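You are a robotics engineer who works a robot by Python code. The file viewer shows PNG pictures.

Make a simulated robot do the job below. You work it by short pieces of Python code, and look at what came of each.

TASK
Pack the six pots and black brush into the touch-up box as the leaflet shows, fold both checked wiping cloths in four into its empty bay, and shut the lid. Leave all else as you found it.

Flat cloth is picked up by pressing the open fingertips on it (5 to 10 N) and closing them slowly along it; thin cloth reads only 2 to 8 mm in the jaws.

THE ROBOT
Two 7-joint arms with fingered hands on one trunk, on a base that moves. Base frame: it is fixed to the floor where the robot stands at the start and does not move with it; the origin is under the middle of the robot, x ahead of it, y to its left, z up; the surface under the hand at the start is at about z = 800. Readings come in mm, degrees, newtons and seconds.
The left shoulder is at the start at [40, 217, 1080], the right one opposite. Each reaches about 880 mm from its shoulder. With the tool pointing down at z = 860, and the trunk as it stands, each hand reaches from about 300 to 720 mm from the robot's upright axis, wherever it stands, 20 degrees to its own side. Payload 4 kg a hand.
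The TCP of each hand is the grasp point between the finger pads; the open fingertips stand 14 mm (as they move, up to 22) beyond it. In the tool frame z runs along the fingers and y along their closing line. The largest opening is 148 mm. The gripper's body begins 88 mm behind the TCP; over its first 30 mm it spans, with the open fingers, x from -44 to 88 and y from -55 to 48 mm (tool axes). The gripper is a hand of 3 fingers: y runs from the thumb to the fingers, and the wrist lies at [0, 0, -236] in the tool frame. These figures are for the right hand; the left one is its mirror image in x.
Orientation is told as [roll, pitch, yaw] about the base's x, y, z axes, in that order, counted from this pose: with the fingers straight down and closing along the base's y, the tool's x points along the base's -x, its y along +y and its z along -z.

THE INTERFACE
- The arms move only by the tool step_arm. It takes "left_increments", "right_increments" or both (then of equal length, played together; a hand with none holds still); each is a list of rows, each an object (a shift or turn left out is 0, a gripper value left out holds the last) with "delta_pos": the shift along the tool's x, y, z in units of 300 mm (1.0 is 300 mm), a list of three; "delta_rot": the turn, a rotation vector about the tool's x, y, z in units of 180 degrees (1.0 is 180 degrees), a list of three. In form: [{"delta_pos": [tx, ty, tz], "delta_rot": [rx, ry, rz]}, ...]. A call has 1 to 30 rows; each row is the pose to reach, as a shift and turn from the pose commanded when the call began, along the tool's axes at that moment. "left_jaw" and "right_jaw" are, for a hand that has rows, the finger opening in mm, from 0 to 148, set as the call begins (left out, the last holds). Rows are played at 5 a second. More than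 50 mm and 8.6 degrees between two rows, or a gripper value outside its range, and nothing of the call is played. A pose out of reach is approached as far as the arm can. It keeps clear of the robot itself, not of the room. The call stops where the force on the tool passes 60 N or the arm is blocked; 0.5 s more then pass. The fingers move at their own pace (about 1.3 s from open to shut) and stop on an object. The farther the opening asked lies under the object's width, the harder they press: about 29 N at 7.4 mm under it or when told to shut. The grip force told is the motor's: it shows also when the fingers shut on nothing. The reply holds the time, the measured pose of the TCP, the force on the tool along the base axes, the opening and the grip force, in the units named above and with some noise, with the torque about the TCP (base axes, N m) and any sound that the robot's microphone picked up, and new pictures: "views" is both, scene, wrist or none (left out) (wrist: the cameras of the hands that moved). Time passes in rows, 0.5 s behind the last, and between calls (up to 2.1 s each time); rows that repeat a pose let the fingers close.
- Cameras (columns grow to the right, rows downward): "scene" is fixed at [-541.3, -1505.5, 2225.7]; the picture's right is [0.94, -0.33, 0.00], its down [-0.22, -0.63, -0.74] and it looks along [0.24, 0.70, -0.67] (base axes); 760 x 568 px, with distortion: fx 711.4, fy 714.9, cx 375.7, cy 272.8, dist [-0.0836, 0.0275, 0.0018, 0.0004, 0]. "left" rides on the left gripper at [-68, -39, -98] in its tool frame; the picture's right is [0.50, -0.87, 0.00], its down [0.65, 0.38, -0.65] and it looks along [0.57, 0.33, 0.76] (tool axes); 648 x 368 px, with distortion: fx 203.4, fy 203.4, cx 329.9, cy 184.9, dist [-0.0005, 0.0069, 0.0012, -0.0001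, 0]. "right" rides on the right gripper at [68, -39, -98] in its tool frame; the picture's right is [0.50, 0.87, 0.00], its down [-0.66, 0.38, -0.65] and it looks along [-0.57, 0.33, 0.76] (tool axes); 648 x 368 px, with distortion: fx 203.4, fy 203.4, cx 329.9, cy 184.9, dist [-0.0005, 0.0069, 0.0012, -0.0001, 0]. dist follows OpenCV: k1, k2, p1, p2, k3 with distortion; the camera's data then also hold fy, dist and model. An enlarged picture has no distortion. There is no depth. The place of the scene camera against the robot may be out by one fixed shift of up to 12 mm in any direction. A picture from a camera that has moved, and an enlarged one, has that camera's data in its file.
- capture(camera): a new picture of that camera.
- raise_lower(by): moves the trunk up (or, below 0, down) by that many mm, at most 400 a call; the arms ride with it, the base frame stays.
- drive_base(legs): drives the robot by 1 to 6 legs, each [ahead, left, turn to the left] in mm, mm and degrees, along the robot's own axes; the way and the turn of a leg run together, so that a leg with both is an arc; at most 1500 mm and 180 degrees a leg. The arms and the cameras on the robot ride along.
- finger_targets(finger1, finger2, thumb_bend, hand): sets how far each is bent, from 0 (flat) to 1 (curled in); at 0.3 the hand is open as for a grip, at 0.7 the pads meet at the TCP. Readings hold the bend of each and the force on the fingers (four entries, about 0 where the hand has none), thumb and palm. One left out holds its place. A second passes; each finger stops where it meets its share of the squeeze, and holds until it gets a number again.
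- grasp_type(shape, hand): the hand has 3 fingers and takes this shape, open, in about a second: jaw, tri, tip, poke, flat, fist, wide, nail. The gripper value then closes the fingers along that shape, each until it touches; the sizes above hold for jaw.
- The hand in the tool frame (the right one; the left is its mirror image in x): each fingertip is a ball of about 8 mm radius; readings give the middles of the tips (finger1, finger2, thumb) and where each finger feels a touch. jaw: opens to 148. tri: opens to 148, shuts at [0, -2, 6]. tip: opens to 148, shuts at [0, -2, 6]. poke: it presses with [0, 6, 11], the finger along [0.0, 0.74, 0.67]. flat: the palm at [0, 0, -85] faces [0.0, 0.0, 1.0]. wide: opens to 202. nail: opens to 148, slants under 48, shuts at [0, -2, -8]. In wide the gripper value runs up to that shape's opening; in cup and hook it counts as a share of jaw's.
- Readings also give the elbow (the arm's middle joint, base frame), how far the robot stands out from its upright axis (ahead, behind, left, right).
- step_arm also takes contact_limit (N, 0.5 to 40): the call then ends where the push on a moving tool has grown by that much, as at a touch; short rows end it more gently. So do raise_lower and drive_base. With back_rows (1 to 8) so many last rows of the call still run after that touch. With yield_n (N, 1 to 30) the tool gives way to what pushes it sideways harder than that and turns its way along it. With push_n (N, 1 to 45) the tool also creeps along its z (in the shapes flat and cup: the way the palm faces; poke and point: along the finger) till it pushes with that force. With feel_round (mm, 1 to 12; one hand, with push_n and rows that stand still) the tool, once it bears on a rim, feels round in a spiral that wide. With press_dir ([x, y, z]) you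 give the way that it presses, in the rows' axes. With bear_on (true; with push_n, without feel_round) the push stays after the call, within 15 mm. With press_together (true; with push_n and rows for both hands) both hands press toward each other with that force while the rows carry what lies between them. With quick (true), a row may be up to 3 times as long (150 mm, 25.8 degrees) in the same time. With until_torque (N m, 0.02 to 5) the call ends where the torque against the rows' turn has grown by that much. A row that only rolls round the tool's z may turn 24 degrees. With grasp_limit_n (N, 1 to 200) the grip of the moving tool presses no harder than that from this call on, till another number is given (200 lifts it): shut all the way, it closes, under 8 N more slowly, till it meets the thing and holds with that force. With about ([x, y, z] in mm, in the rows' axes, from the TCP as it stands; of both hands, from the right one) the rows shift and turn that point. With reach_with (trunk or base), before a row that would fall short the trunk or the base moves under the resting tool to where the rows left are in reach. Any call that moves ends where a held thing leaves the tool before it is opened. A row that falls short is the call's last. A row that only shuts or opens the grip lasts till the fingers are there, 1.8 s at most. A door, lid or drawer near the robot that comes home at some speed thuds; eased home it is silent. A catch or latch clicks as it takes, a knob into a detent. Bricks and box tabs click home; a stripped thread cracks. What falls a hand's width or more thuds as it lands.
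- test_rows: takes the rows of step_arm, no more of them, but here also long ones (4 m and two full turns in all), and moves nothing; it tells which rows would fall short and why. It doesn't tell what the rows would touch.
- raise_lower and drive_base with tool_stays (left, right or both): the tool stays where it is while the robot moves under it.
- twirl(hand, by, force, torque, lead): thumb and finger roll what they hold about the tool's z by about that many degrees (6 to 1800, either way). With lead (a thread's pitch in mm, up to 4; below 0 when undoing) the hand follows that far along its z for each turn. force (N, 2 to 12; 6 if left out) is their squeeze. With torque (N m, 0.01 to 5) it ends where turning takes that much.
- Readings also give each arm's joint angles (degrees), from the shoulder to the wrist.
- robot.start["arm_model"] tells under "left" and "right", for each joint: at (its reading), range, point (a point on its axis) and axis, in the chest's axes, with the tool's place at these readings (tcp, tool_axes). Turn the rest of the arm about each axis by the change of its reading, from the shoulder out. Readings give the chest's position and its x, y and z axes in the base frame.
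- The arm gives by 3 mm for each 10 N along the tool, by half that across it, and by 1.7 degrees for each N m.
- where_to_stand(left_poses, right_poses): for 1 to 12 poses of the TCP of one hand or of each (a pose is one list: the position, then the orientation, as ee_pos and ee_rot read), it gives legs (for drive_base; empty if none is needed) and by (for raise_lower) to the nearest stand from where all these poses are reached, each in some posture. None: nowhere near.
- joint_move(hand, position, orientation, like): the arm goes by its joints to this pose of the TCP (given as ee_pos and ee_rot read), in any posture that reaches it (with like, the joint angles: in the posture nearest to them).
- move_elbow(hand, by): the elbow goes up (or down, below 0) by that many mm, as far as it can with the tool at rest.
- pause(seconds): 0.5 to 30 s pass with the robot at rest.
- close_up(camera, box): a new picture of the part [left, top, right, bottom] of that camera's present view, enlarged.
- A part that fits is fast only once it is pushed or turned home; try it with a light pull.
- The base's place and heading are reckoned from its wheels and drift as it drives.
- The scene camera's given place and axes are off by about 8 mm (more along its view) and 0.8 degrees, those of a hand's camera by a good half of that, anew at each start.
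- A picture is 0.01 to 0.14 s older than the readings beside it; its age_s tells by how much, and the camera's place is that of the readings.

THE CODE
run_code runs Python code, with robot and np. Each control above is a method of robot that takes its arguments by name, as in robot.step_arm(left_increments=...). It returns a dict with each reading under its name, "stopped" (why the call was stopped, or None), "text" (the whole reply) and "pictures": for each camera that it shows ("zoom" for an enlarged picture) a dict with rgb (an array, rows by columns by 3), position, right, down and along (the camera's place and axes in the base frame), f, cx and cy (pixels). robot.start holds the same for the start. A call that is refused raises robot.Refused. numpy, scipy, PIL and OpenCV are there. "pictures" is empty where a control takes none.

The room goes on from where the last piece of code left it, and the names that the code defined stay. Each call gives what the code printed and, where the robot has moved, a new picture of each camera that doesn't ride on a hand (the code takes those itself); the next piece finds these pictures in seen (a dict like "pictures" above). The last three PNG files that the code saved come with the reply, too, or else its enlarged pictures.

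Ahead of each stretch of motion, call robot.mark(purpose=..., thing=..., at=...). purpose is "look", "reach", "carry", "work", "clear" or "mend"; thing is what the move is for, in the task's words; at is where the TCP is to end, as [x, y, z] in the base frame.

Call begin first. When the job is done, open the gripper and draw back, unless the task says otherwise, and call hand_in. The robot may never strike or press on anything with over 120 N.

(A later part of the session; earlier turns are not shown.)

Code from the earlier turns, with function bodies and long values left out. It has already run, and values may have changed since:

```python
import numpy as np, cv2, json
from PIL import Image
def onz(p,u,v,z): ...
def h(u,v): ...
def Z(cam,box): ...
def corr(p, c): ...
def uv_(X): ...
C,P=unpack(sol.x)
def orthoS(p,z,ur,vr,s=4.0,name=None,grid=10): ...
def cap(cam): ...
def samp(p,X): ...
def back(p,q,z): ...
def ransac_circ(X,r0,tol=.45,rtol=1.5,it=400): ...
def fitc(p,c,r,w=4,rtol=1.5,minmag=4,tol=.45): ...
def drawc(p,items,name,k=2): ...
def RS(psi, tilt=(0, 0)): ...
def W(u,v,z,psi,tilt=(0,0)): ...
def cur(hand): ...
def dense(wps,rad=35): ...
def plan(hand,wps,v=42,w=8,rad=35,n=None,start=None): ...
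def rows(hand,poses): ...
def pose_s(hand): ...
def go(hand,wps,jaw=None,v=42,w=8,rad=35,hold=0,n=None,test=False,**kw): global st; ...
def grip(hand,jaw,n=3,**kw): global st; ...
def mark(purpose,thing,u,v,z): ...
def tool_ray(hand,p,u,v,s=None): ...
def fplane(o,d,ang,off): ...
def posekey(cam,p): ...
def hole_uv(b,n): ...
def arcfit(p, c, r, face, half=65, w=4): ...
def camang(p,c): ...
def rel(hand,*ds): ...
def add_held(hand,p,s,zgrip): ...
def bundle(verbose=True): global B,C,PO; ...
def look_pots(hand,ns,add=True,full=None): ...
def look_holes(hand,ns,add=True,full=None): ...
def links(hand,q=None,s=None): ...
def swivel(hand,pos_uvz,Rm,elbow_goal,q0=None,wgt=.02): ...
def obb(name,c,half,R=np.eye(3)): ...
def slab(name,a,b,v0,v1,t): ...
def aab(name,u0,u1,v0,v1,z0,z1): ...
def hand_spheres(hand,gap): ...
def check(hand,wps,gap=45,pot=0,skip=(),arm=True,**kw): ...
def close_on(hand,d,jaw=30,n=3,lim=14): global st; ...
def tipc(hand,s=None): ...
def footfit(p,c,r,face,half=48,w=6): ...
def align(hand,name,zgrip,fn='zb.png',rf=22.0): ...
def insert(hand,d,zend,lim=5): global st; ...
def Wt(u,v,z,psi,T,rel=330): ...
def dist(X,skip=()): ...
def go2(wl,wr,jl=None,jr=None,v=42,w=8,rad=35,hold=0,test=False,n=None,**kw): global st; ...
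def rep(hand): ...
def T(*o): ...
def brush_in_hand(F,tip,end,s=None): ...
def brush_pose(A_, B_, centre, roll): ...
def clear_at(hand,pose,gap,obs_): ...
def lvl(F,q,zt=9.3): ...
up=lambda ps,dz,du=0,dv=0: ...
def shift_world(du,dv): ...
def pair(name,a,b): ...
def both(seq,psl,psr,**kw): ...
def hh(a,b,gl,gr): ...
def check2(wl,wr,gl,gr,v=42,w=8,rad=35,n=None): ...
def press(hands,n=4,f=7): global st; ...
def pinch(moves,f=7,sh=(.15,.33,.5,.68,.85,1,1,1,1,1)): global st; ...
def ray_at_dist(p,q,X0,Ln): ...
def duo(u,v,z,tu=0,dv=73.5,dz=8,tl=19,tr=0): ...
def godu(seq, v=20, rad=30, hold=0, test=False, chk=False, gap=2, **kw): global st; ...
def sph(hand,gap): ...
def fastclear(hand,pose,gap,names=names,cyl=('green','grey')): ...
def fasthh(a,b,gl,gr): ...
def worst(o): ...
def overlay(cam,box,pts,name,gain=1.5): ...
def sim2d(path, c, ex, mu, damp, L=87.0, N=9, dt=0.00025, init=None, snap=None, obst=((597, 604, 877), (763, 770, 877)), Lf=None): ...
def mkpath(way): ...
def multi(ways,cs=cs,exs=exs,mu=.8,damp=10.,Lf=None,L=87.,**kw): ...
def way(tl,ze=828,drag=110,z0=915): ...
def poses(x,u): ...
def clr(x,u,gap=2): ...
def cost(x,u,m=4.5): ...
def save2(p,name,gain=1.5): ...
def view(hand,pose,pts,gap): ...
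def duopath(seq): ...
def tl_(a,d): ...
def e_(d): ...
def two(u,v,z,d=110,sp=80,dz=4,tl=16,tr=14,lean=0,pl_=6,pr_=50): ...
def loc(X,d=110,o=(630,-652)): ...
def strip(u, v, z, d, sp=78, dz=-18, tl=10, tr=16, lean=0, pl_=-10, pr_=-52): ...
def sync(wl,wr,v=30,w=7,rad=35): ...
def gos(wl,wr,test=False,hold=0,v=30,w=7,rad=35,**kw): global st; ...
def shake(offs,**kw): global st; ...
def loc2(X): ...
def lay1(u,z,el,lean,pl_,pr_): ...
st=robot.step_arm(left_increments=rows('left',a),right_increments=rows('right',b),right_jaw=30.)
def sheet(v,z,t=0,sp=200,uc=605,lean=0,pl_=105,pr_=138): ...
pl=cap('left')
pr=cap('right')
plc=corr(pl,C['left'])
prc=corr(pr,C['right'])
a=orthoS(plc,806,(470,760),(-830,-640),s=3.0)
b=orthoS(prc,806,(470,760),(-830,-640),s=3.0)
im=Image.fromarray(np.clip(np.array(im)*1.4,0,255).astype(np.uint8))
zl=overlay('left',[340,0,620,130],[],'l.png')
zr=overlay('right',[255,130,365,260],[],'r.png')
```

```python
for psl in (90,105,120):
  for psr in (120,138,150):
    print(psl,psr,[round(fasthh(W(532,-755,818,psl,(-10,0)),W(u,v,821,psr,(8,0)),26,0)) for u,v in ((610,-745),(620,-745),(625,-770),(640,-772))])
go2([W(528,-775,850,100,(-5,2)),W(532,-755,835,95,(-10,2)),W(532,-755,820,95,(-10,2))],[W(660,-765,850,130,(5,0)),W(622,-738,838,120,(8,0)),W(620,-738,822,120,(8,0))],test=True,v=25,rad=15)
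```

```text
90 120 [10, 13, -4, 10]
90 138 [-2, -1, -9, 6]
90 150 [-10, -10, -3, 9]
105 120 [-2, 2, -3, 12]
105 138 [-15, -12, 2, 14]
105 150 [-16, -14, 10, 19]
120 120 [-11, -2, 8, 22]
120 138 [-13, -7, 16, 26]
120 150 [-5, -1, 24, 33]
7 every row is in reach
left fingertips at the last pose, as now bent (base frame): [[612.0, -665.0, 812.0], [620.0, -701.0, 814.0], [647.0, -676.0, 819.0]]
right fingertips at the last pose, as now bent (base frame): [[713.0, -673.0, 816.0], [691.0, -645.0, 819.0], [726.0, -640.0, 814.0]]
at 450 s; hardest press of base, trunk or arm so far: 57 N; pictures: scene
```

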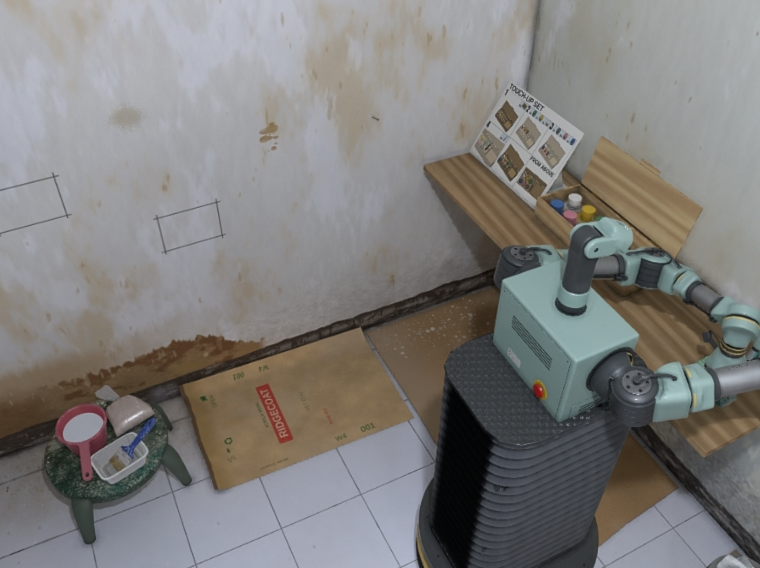

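```python
for psl in (75,90,105,120):
  for psr in (120,138):
    print(psl,psr,[round(fasthh(W(530,-750,818,psl,(-18,0)),W(u,v,821,psr,(10,0)),4,0)) for u,v in ((610,-738),(615,-755),(622,-770),(640,-772))])
wl=[W(528,-770,850,100,(-10,2)),W(530,-750,838,90,(-18,2)),W(530,-750,821,90,(-18,2))]; wr=[W(660,-765,850,130,(5,0)),W(616,-734,840,120,(10,0)),W(614,-734,822,120,(10,0))]
a,b=gos(wl,wr,test=True,v=25,rad=15)
```

```text
75 120 [19, 18, 14, 31]
75 138 [15, 5, 6, 24]
90 120 [18, 8, 10, 28]
90 138 [4, -2, 7, 24]
105 120 [9, 5, 12, 30]
105 138 [-3, 0, 14, 30]
120 120 [6, 9, 21, 38]
120 138 [-2, 10, 25, 40]
7 hh [49, 43, 34, 26, 24, 23, 22] sp [158, 146, 129, 111, 93, 86, 86]
every row is in reach
at 450 s; hardest press of base, trunk or arm so far: 57 N; pictures: scene
```

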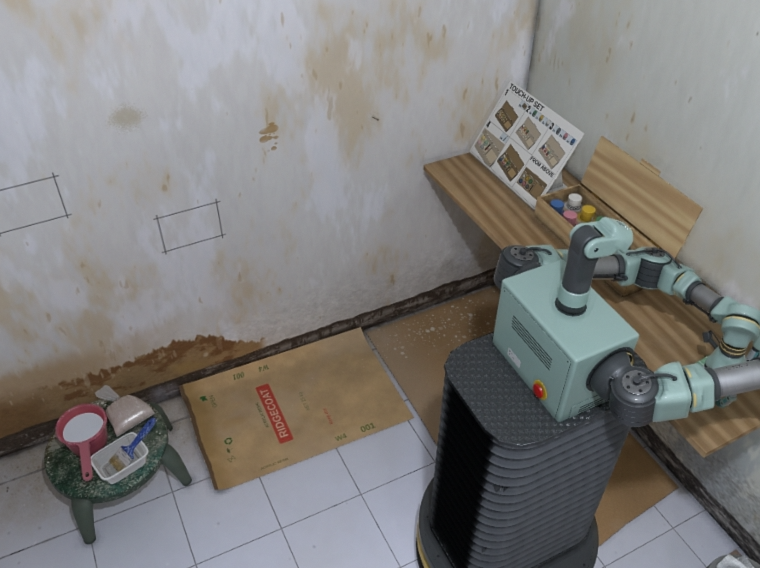

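```python
mark('reach','green checked wiping cloth',614,-734,824)
wl=[W(528,-770,850,97,(-10,2)),W(530,-750,838,80,(-18,2)),W(530,-750,821,80,(-18,2))]; wr=[W(660,-765,850,130,(5,0)),W(616,-734,840,120,(10,0)),W(614,-734,824,120,(10,0))]
gos(wl,wr,v=25,rad=15,left_jaw=4.,right_jaw=2.)
pl=cap('left'); pr=cap('right'); save2(pl,'l.png'); save2(pr,'r.png')
print([uv_(t).round() for t in np.array(st['left_fingertips'])] if 0 else st['left_fingertips'])
```

```text
left t 451.7 uvz,psi,tilt [ 530.3 -750.2  821.2] 80.0 [-17.9   2.3] F [-0.3  0.  -0.1] gap 6.6 grip 7.4 ff [0.0, 0.0, 0.1, 0.0, 0.0, 0.0] q [  89.   -6.  -95.  104. -144.  109.   66.] elbow [ 523. -459. 1066.] stopped None
right t 451.7 uvz,psi,tilt [ 614.  -735.6  824. ] 120.0 [9.9 0.2] F [ 0.3 -0.  -0.1] gap 0.0 grip 7.3 ff [0.0, 0.0, 0.0, 0.0, 0.0, 0.1] q [  99.   24. -108.   89. -102.   98.    1.] elbow [ 506. -949. 1118.] stopped None
[[-6.1, 3.0, 3.6], [6.9, 2.3, 4.7], [-0.3, -8.2, 4.2]]
at 452 s; hardest press of base, trunk or arm so far: 57 N; pictures: scene, l.png, r.png
```

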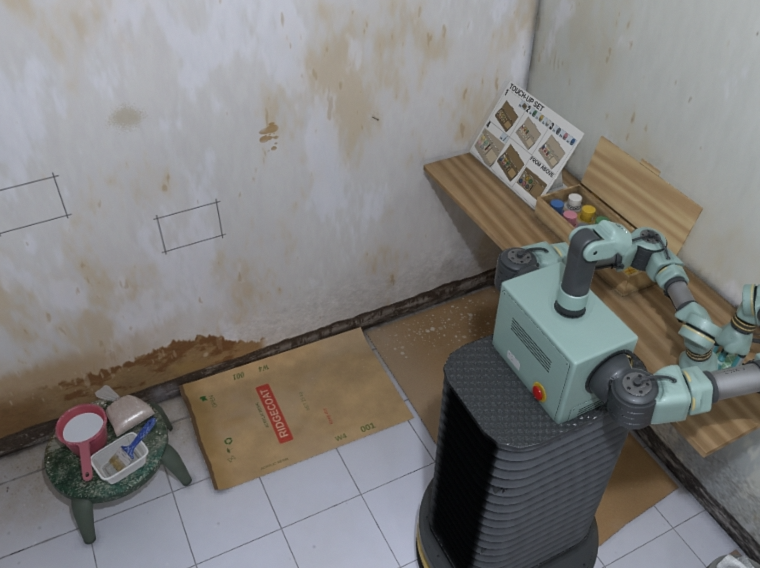

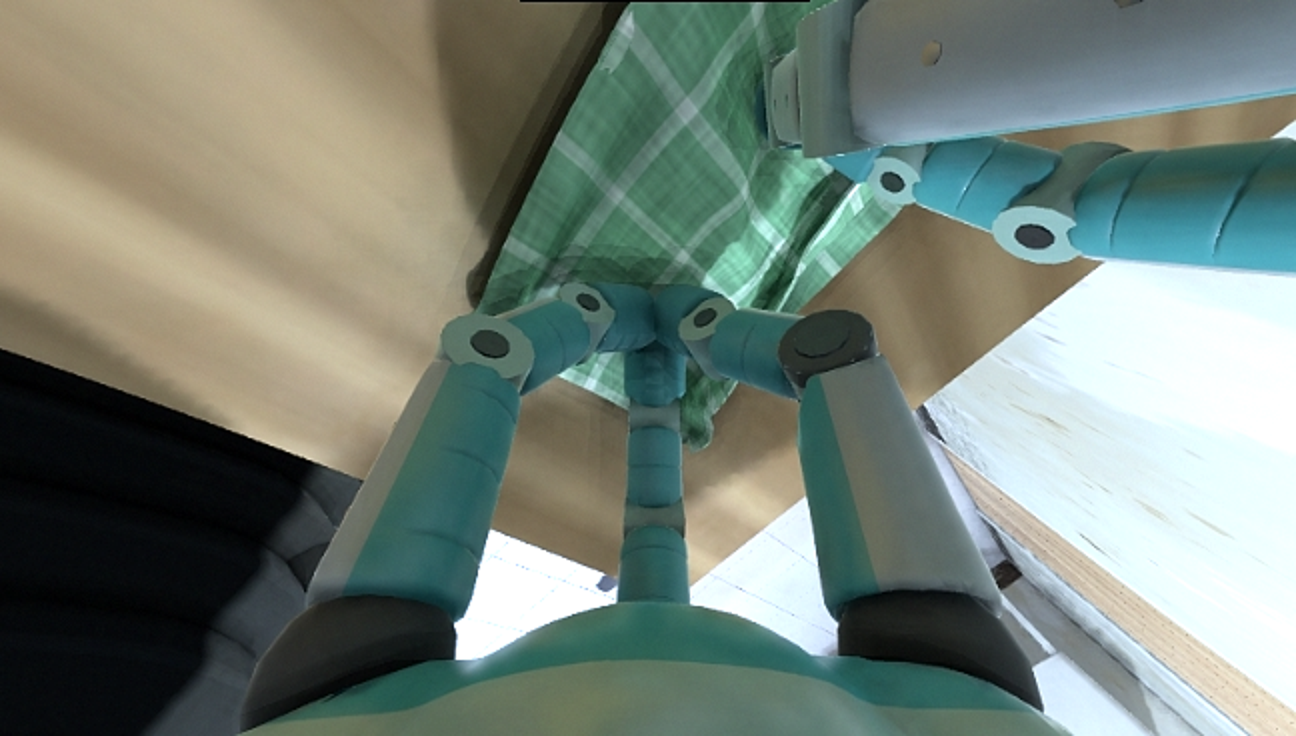

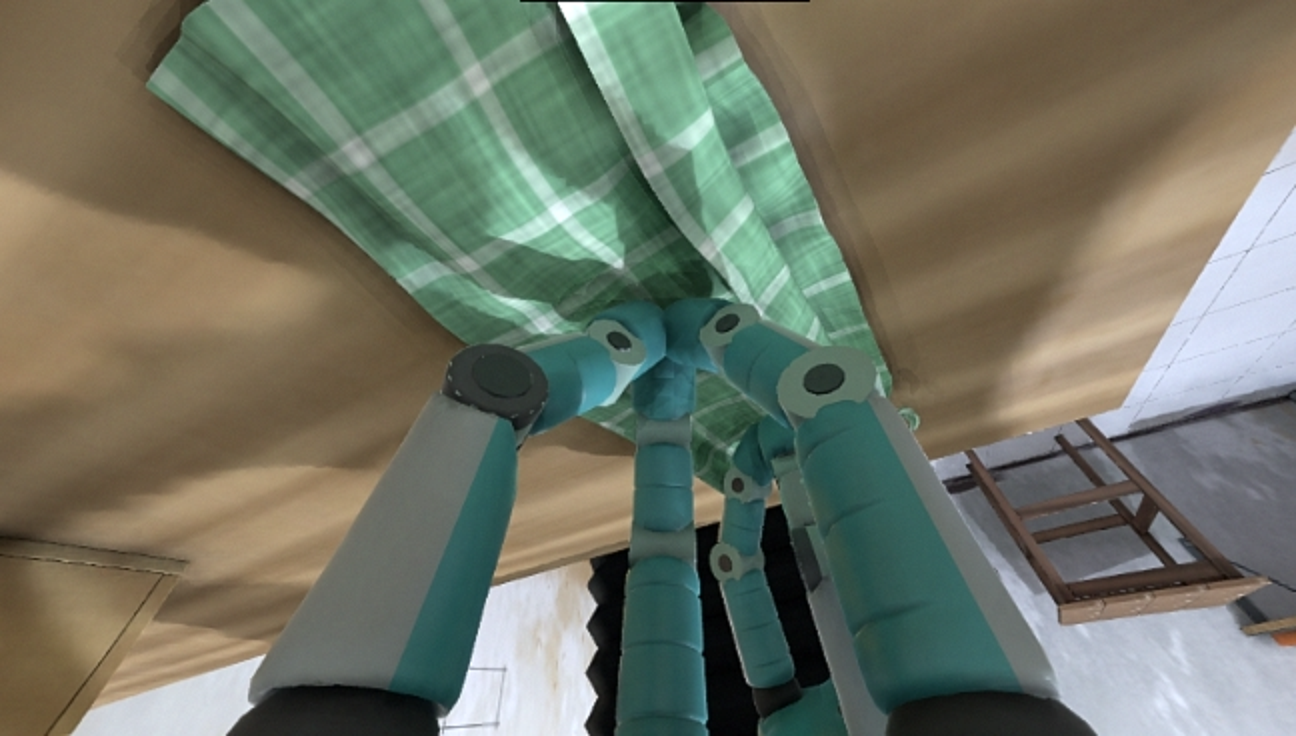

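```python
mark('work','green checked wiping cloth',640,-774,820)
st=robot.step_arm(left_increments=[{'delta_pos':[0,0,0]}]*4,push_n=3,bear_on=True); rep('left')
go('right',[W(614,-741,819.5,120,(10,0)),W(622,-768,819.5,120,(10,0)),W(642,-774,820.5,120,(10,0))],v=10,rad=10)
pl=cap('left'); pr=cap('right'); save2(pl,'l.png'); save2(pr,'r.png')
```

```text
left t 452.9 uvz,psi,tilt [ 531.7 -750.8  818.7] 80.1 [-17.7   2.4] F [ 1.1 -0.3 -0.7] gap 6.6 grip 7.5 ff [0.0, 0.0, 0.0, 0.0, 0.0, 0.1] q [  89.   -6.  -95.  104. -145.  108.   66.] elbow [ 528. -462. 1066.] stopped None
right t 454.9 uvz,psi,tilt [ 642.2 -772.9  821.6] 120.0 [9.9 0.1] F [-0.3  0.3 -0.1] gap 0.0 grip 6.7 ff [0.1, 0.0, 0.0, 0.0, 0.0, 0.0] q [  99.   26. -110.   83. -101.   98.   -8.] elbow [ 504. -962. 1116.] stopped None
at 455 s; hardest press of base, trunk or arm so far: 57 N; pictures: scene, l.png, r.png
```

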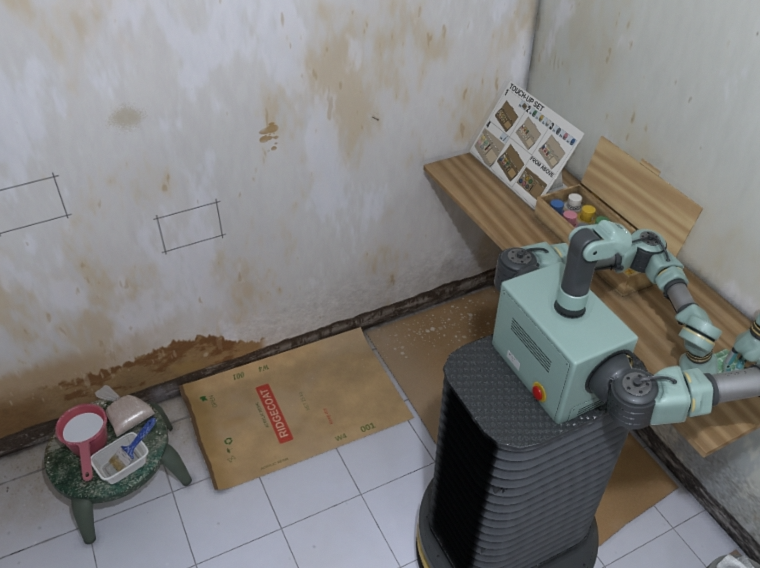

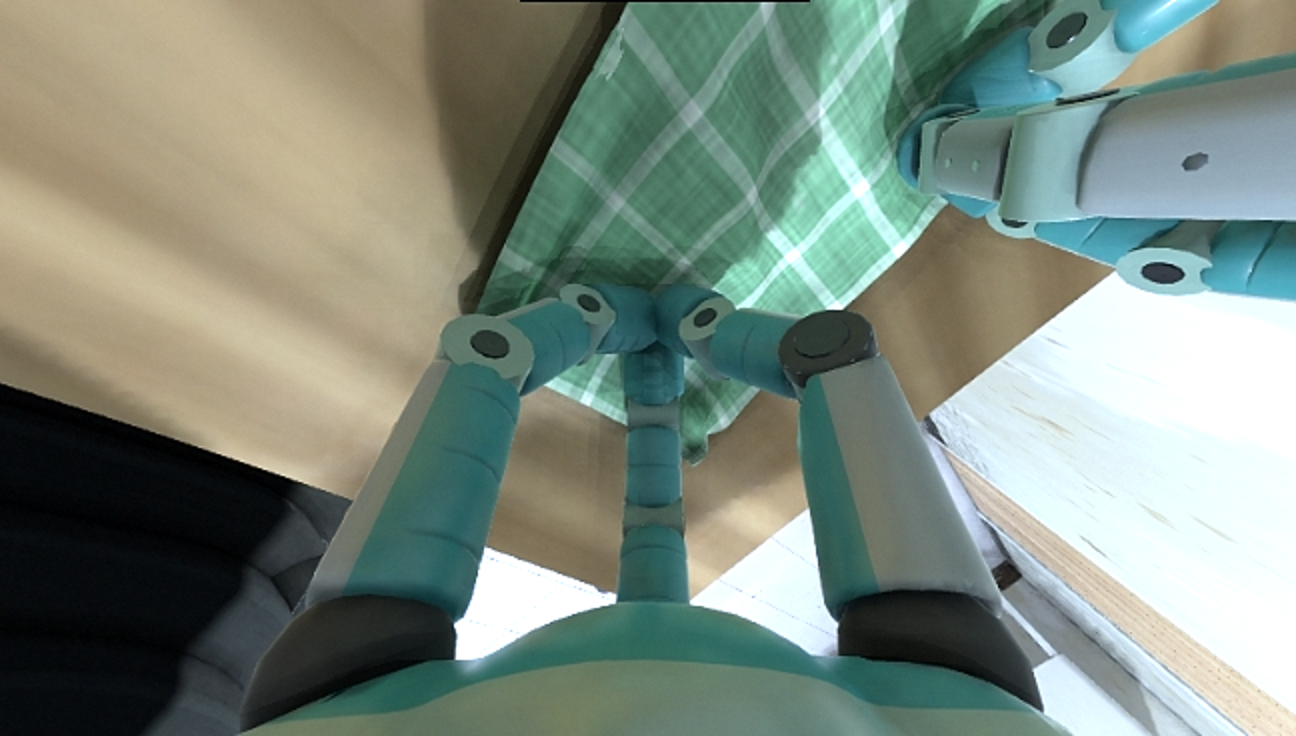

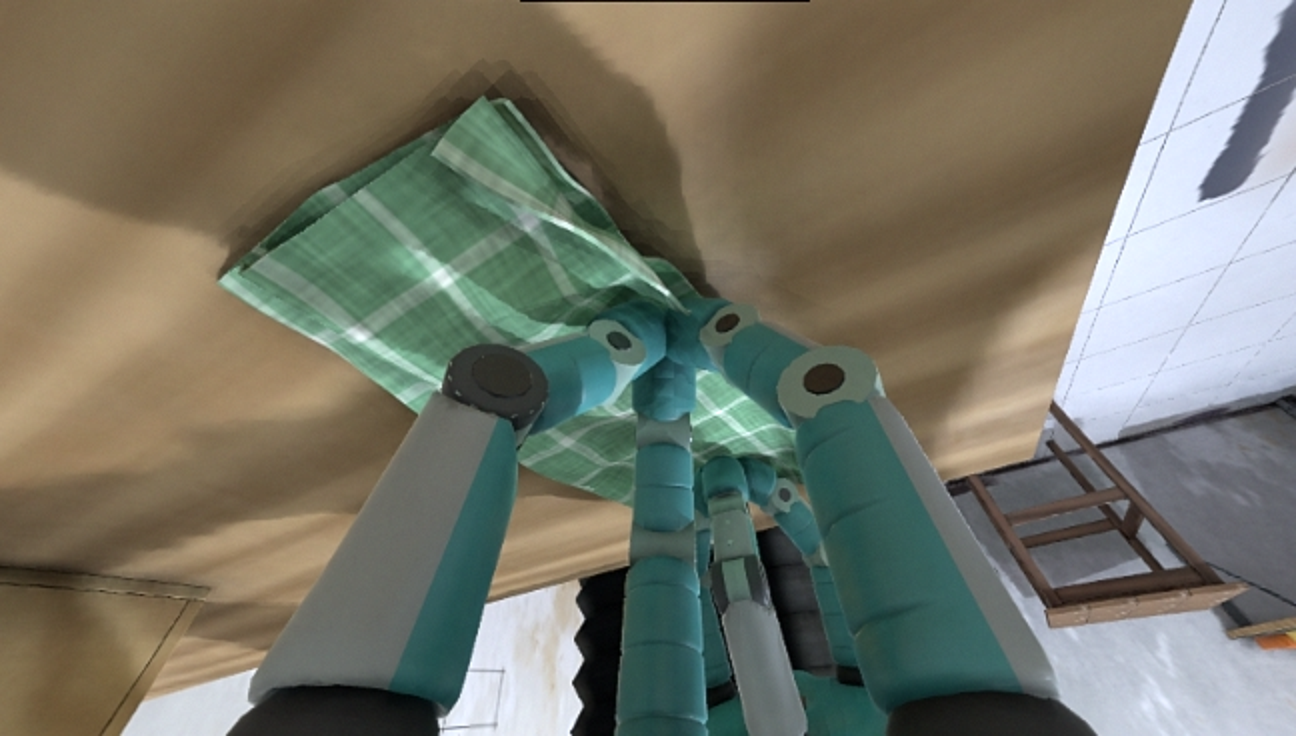

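```python
rep('left')
mark('work','green checked wiping cloth',700,-790,821)
go('right',[W(690,-772,820,120,(6,0)),W(701,-790,820,120,(4,0))],v=12,rad=10)
pl=cap('left'); pr=cap('right'); save2(pr,'r.png'); a=Z('right',[200,60,440,260]); save2(a,'l.png')
```

```text
left t 454.9 uvz,psi,tilt [ 533.9 -750.2  814.2] 80.1 [-17.7   2.4] F [ 0.3 -0.2  3. ] gap 6.7 grip 7.6 ff [0.0, 0.0, 0.1, 0.1, 0.0, 0.0] q [  89.   -6.  -95.  103. -145.  108.   66.] elbow [ 528. -460. 1060.] stopped None
right t 456.4 uvz,psi,tilt [ 670.7 -772.8  820. ] 120.0 [ 7.4 -0.1] F [-0.9 -0.2 -0.2] gap 0.0 grip 7.5 ff [0.0, 0.0, 0.0, 0.0, 0.0, 0.0] q [  99.   24. -110.   77. -102.   97.  -11.] elbow [ 503. -952. 1115.] stopped stopped in row 6 (left hand): the held thing left the tool; the commanded pose is now the measured one
at 456 s; hardest press of base, trunk or arm so far: 57 N; pictures: scene, r.png, l.png
```

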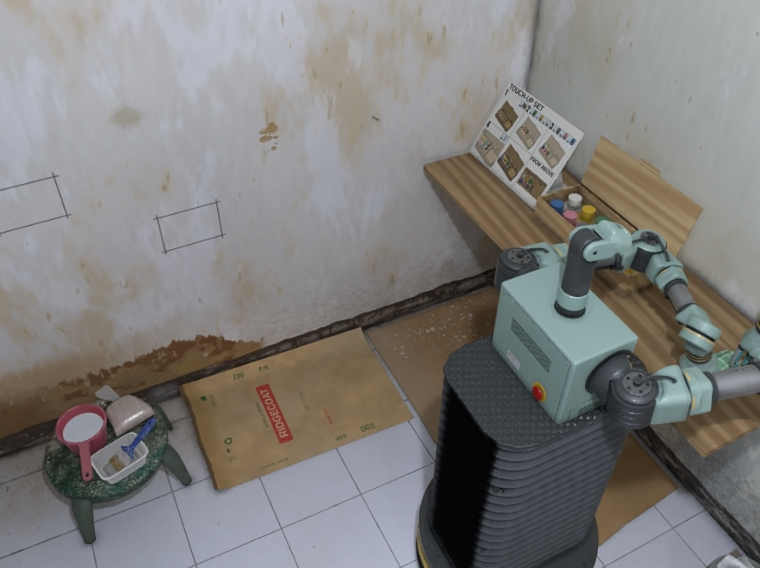

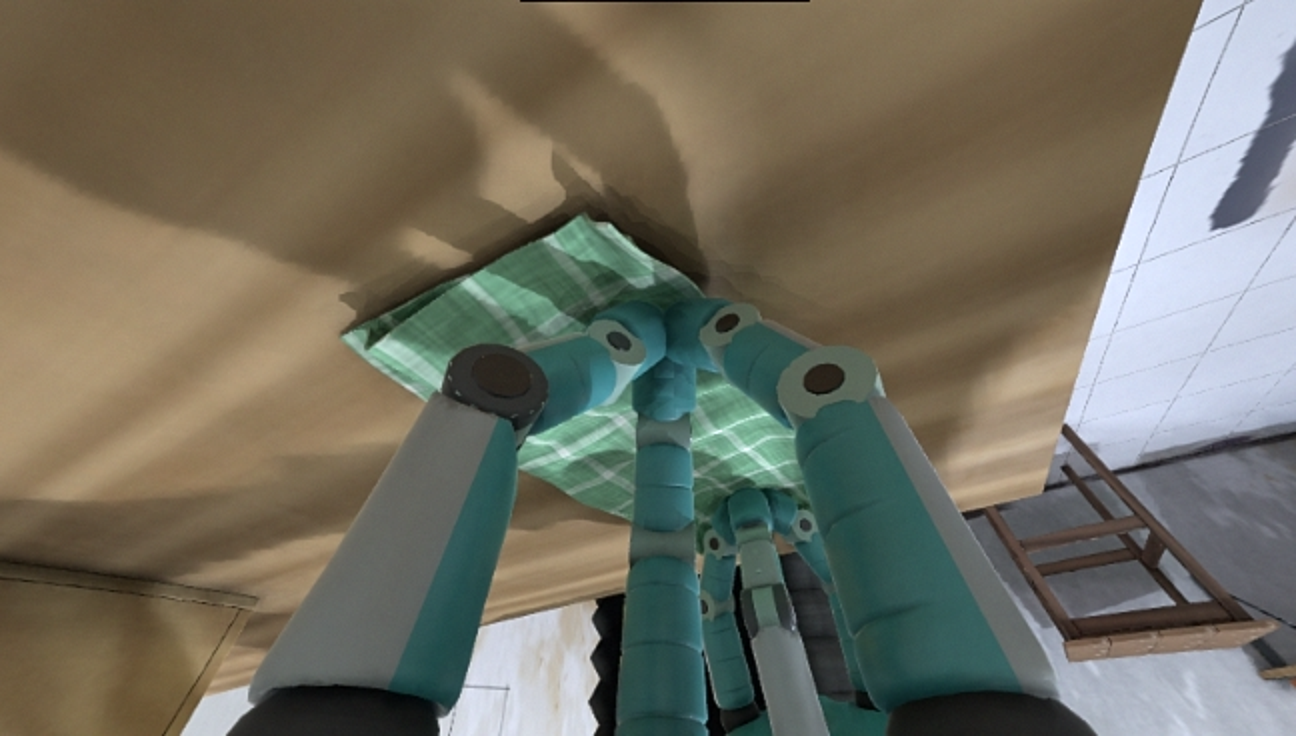

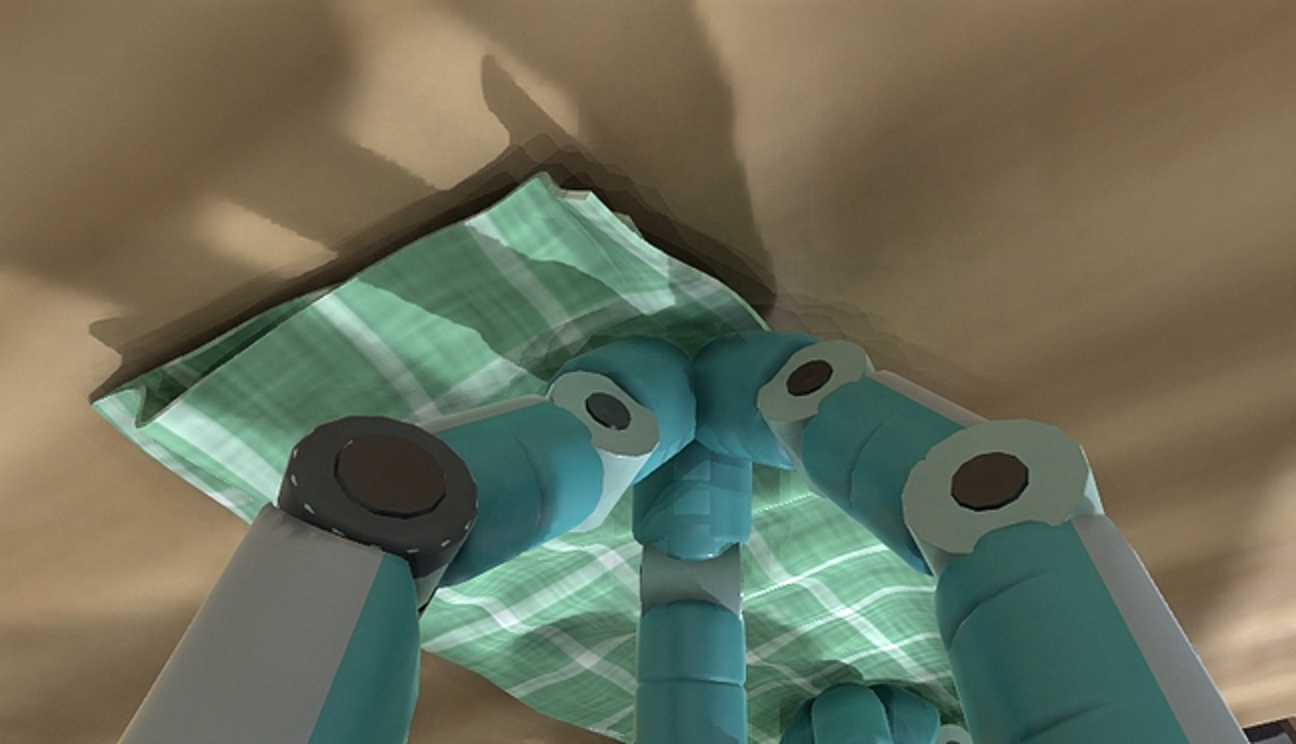

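```python
go('right',[W(697,-772,820,120,(5,0)),W(701,-792,820,120,(3,0)),W(703,-797,845,120,(2,0))],v=13,rad=8)
pl=cap('left'); pr=cap('right'); a=Z('right',[200,60,440,260]); save2(a,'l.png')
prc=corr(pr,C['right']); plc=corr(pl,C['left'])
a=orthoS(plc,805,(470,760),(-830,-640),s=3.0); b=orthoS(prc,805,(470,760),(-830,-640),s=3.0)
im=Image.new('RGB',(a.width*2,a.height)); im.paste(a,(0,0)); im.paste(b,(a.width,0)); im=Image.fromarray(np.clip(np.array(im)*1.4,0,255).astype(np.uint8)); im.save('o.png')
```

```text
right t 458.1 uvz,psi,tilt [ 703.2 -796.5  845.1] 119.9 [2.5 0.2] F [-0.8  0.8  0.5] gap 0.0 grip 7.7 ff [0.0, 0.1, 0.1, 0.1, 0.1, 0.0] q [ 101.   25. -111.   74. -103.   96.  -15.] elbow [ 504. -960. 1133.] stopped None
at 458 s; hardest press of base, trunk or arm so far: 57 N; pictures: scene, l.png, o.png
```

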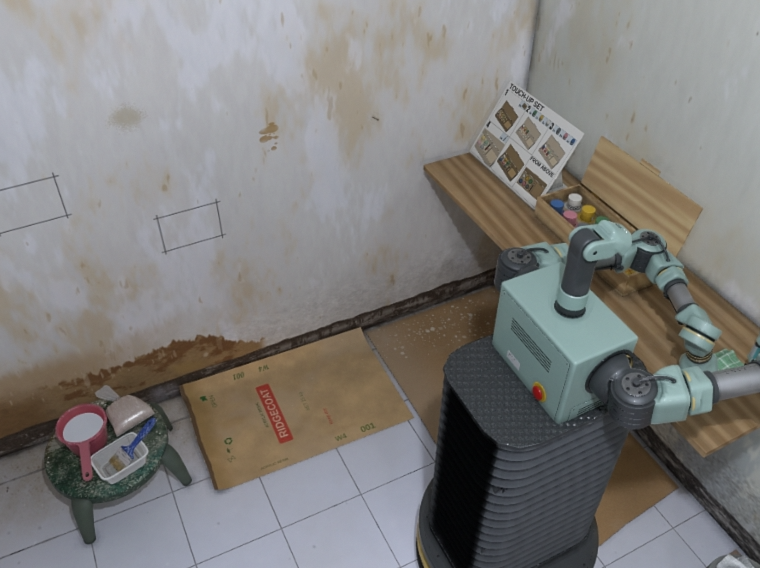

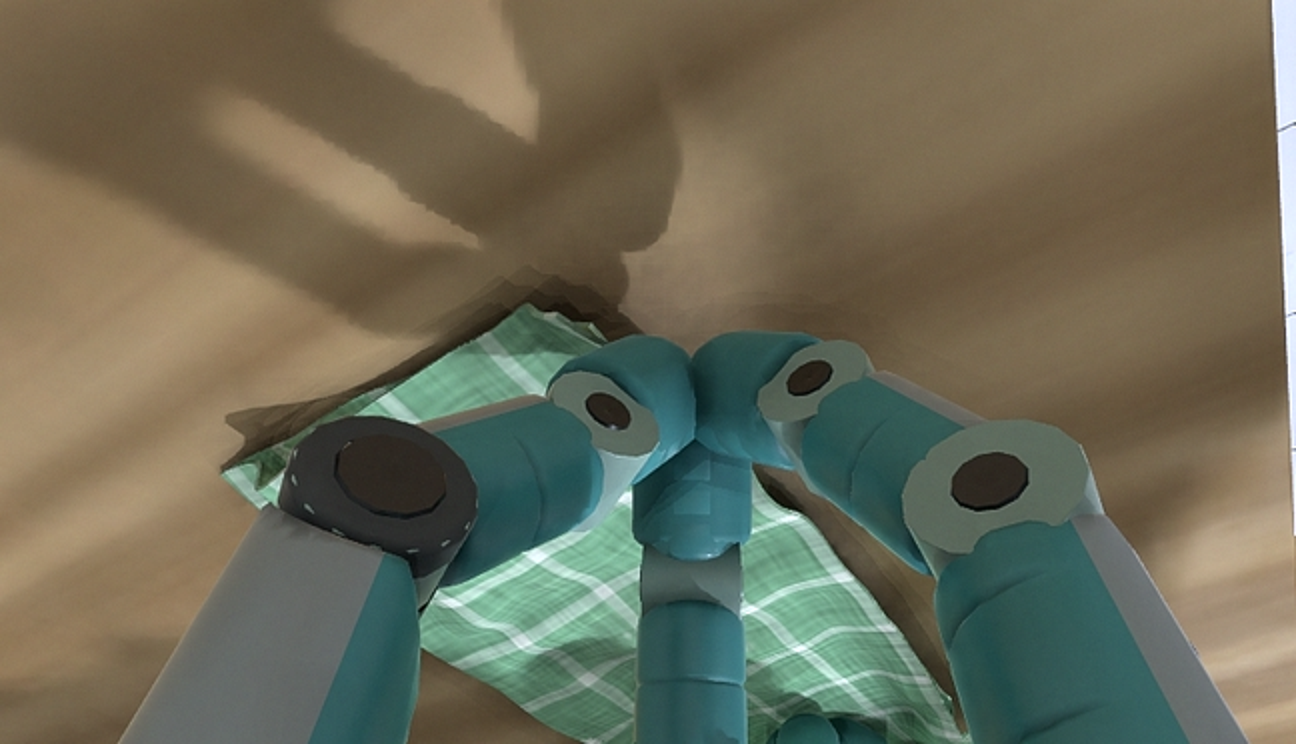

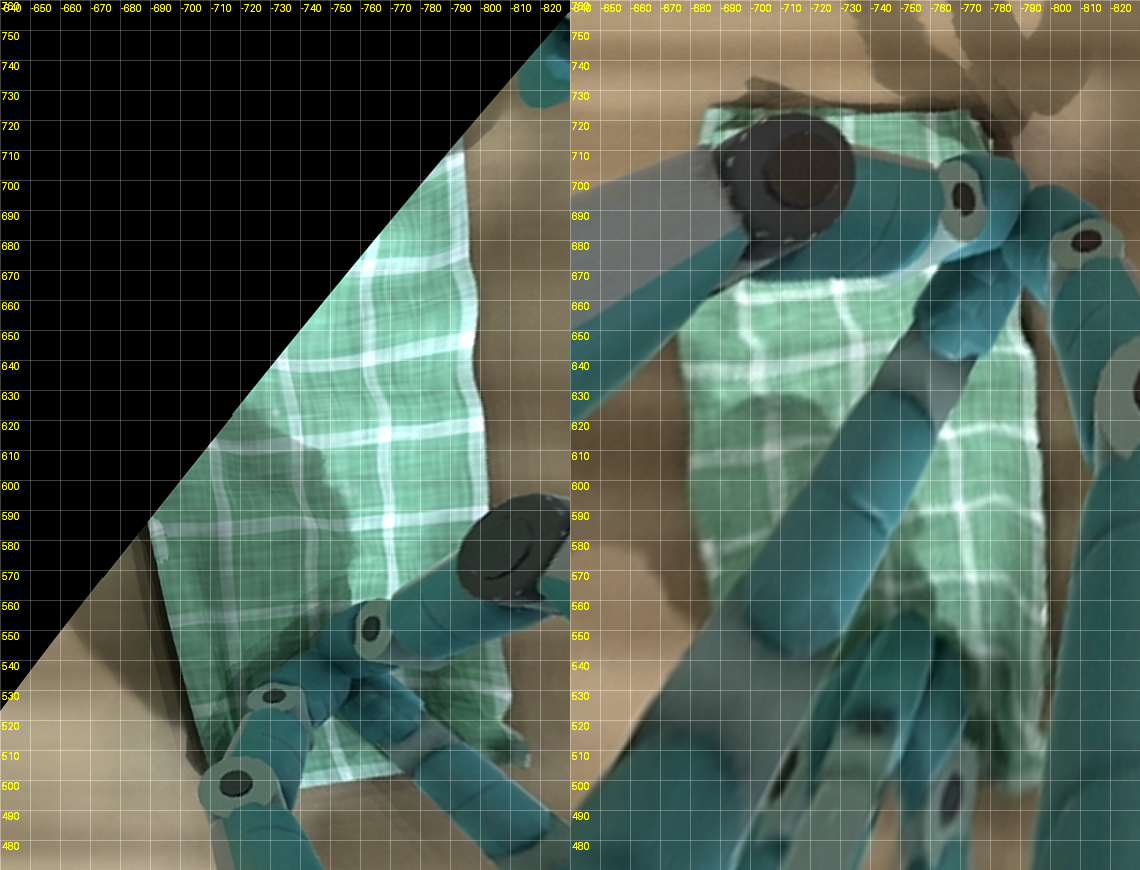

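```python
wl=[W(534,-748,850,78,(-14,2)),W(690,-695,858,62,(-3,3)),W(712,-697,836,60,(0,0))]
wr=[W(706,-800,848,120,(2,-3)),W(710,-805,850,120,(0,-7)),W(712,-806,850,120,(0,-9))]
a,b=gos(wl,wr,test=True,v=35,rad=25)
print([round(fasthh(x,y,30,30)) for x,y in zip(a,b)], fasthh(W(712,-697,815,60),wr[-1],30,30))
for tl in (15,19,23):
    print(tl,fasthh(W(707,-699,824,60,(0,tl)),W(712,-770,815,120),3,30),fasthh(W(707,-699,824,60,(0,tl)),W(707,-767,815,120),3,3))
for dv in (74,80):
  for tl,tr in ((10,-10),(14,-6),(19,0)):
    print(dv,tl,tr,[round(fasthh(W(520,-775+dv,822,60,(tu,tl)),W(520,-775,822,120,(tu,tr)),g,g)) for tu,g in ((0,3),(-25,3),(-25,22),(-35,22))])
print(robot.test_rows(left_increments=rows('left',[W(707,-699,824,60,(0,19)),W(690,-697,880,60,(-5,12)),W(610,-697,910,60,(-15,12)),W(540,-700,870,60,(-25,12)),W(515,-710,822,60,(-30,12))]),right_increments=rows('right',[W(707,-770,824,120,(0,0)),W(690,-772,880,120,(-5,-8)),W(610,-772,910,120,(-15,-8)),W(540,-775,870,120,(-25,-8)),W(515,-785,822,120,(-30,-8))]))['text'])
```

```text
9 hh [83, 76, 52, 36, 34, 34, 32, 28, 26] sp [178, 173, 151, 132, 118, 111, 110, 110, 110]
every row is in reach
[67, 59, 36, 22, 28, 34, 32, 28, 26] 29.406399154948787
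15 2.24678263749459 -0.873839616403032
19 9.618917260206501 6.5038255398526985
23 16.870796500410336 13.761928089550693
74 10 -10 [15, 14, 13, 11]
74 14 -6 [15, 14, 13, 12]
74 19 0 [13, 11, 11, 10]
80 10 -10 [21, 20, 19, 17]
80 14 -6 [21, 20, 19, 18]
80 19 0 [19, 17, 17, 16]
right hand would fall short: row 5 (row 5: joint 4 at its end (1 is at the shoulder); short by 44.0 mm and 4.0 degrees; the last pose is in reach with the trunk moved by 100.0 mm; with reach_with the robot looks for a place from which the rows are in reach)
left fingertips at the last pose, as now bent (base frame): [[603.0, -633.0, 817.0], [599.0, -643.0, 817.0], [610.0, -642.0, 823.0]]
right fingertips at the last pose, as now bent (base frame): [[616.0, -718.0, 814.0], [609.0, -708.0, 813.0], [620.0, -708.0, 819.0]]
at 460 s; hardest press of base, trunk or arm so far: 57 N; pictures: scene
```

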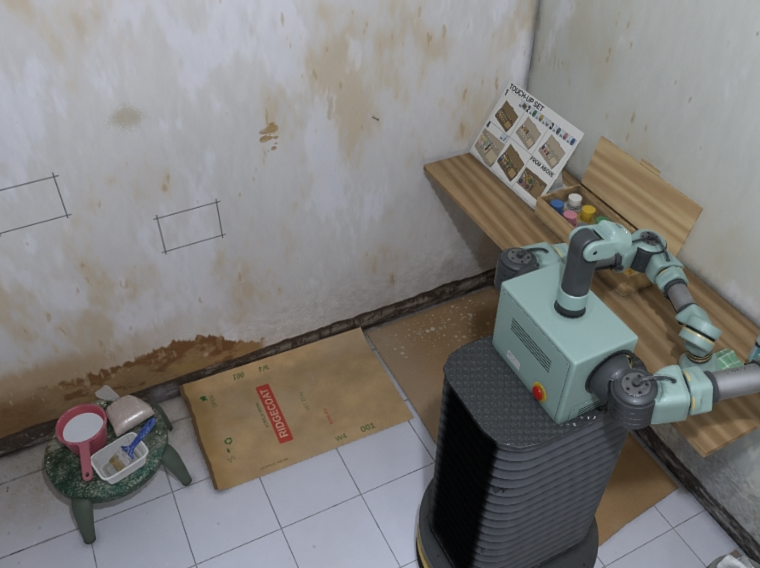

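```python
for tu in (-12,-18,-22,-26):
  for tr in (-8,0):
    print(tu,tr,robot.test_rows(left_increments=rows('left',[W(707,-699,824,60,(0,19)),W(610,-697,905,60,(tu/2,12)),W(540,-700,865,60,(tu,19+tr)),W(515,-710,822,60,(tu,19+tr))]),right_increments=rows('right',[W(707,-770,824,120,(0,0)),W(610,-772,905,120,(tu/2,-8)),W(540,-775,865,120,(tu,tr)),W(515,-785,822,120,(tu,tr))]))['text'].split('\n')[0])
print(st['trunk travel'] if 'trunk travel' in st else [k for k in st.keys()])
```

```text
-12 -8 every row is in reach
-12 0 every row is in reach
-18 -8 every row is in reach
-18 0 every row is in reach
-22 -8 right hand would fall short: row 4 (row 4: joint 4 at its end (1 is at the shoulder); short by 7.0 mm and 0.0 degrees; the last pose is in reach with the trunk moved by 50.0 mm; with reach_with the robot looks for a place from which the rows are in reach)
-22 0 every row is in reach
-26 -8 right hand would fall short: row 4 (row 4: joint 4 at its end (1 is at the shoulder); short by 39.0 mm and 0.0 degrees; the last pose is in reach with the trunk moved by 100.0 mm; with reach_with the robot looks for a place from which the rows are in reach)
-26 0 right hand would fall short: row 4 (row 4: joint 4 at its end (1 is at the shoulder); short by 32.0 mm and 0.0 degrees; the last pose is in reach with the trunk moved by 100.0 mm; with reach_with the robot looks for a place from which the rows are in reach)
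['stopped', 'text', 'clock', 'left_ee_pos', 'left_ee_rot', 'left_contact_force', 'left_still pressing with', 'left_moment', 'left_finger_gap', 'left_grasp_force', 'left_shape', 'left_bend', 'left_finger forces', 'left_fingertips', 'left_joint angles', 'left_elbow', 'right_ee_pos', 'right_ee_rot', 'right_contact_force', 'right_moment', 'right_finger_gap', 'right_grasp_force', 'right_shape', 'right_bend', 'right_finger forces', 'right_fingertips', 'right_joint angles', 'right_elbow', "right joints allow a turn about the tool's z of", 'trunk travel left (down, up)', 'robot x, y, heading', 'stands out', 'chest position', 'chest axes', 'hardest press of base, trunk or arm so far', 'stops so far', 'pictures']
at 462 s; hardest press of base, trunk or arm so far: 57 N; pictures: scene
```

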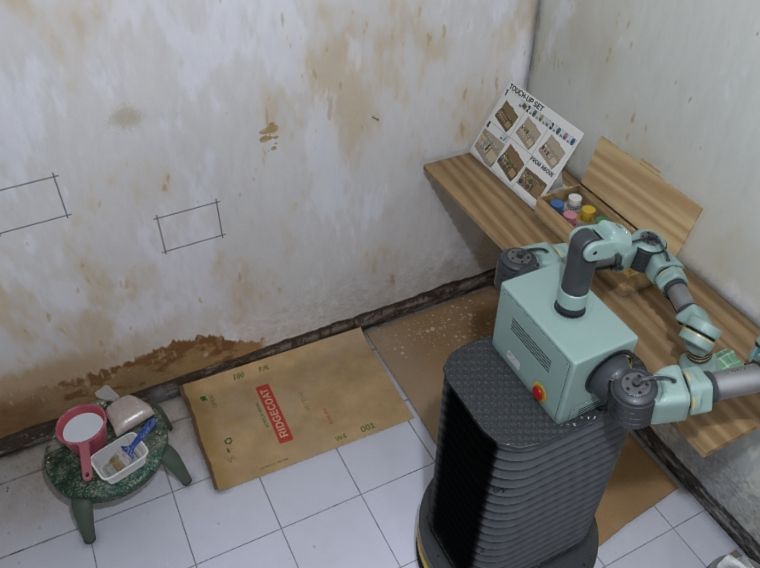

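```python
mark('reach','green checked wiping cloth',712,-697,845)
wl=[W(534,-748,852,78,(-14,2)),W(680,-695,862,62,(-3,3)),W(710,-697,848,60,(0,0))]
gos(wl,wr,v=35,rad=25)
pl=cap('left'); pr=cap('right')
prc=corr(pr,C['right']); plc=corr(pl,C['left'])
a=orthoS(plc,805,(470,760),(-830,-640),s=3.0); b=orthoS(prc,805,(470,760),(-830,-640),s=3.0)
im=Image.new('RGB',(a.width*2,a.height)); im.paste(a,(0,0)); im.paste(b,(a.width,0)); im=Image.fromarray(np.clip(np.array(im)*1.4,0,255).astype(np.uint8)); im.save('o.png')
save2(pl,'l.png'); save2(pr,'r.png')
```

```text
left t 465.1 uvz,psi,tilt [ 710.8 -698.6  846.7] 60.2 [-0.4 -0.2] F [ 0.3 -0.3 -0.6] gap 6.7 grip 7.3 ff [0.0, 0.0, 0.1, 0.0, 0.1, 0.0] q [  94.  -10.  -97.   44. -115.  105.  -10.] elbow [ 521. -487. 1092.] stopped None
right t 465.1 uvz,psi,tilt [ 711.3 -805.   850.3] 120.1 [-0. -9.] F [-0.3  0.2  0.4] gap 0.0 grip 7.1 ff [0.0, 0.0, 0.1, 0.0, 0.0, 0.1] q [  99.   31. -106.   75. -100.   91.  -17.] elbow [ 490. -995. 1118.] stopped None
at 465 s; hardest press of base, trunk or arm so far: 57 N; pictures: scene, o.png, l.png, r.png
```

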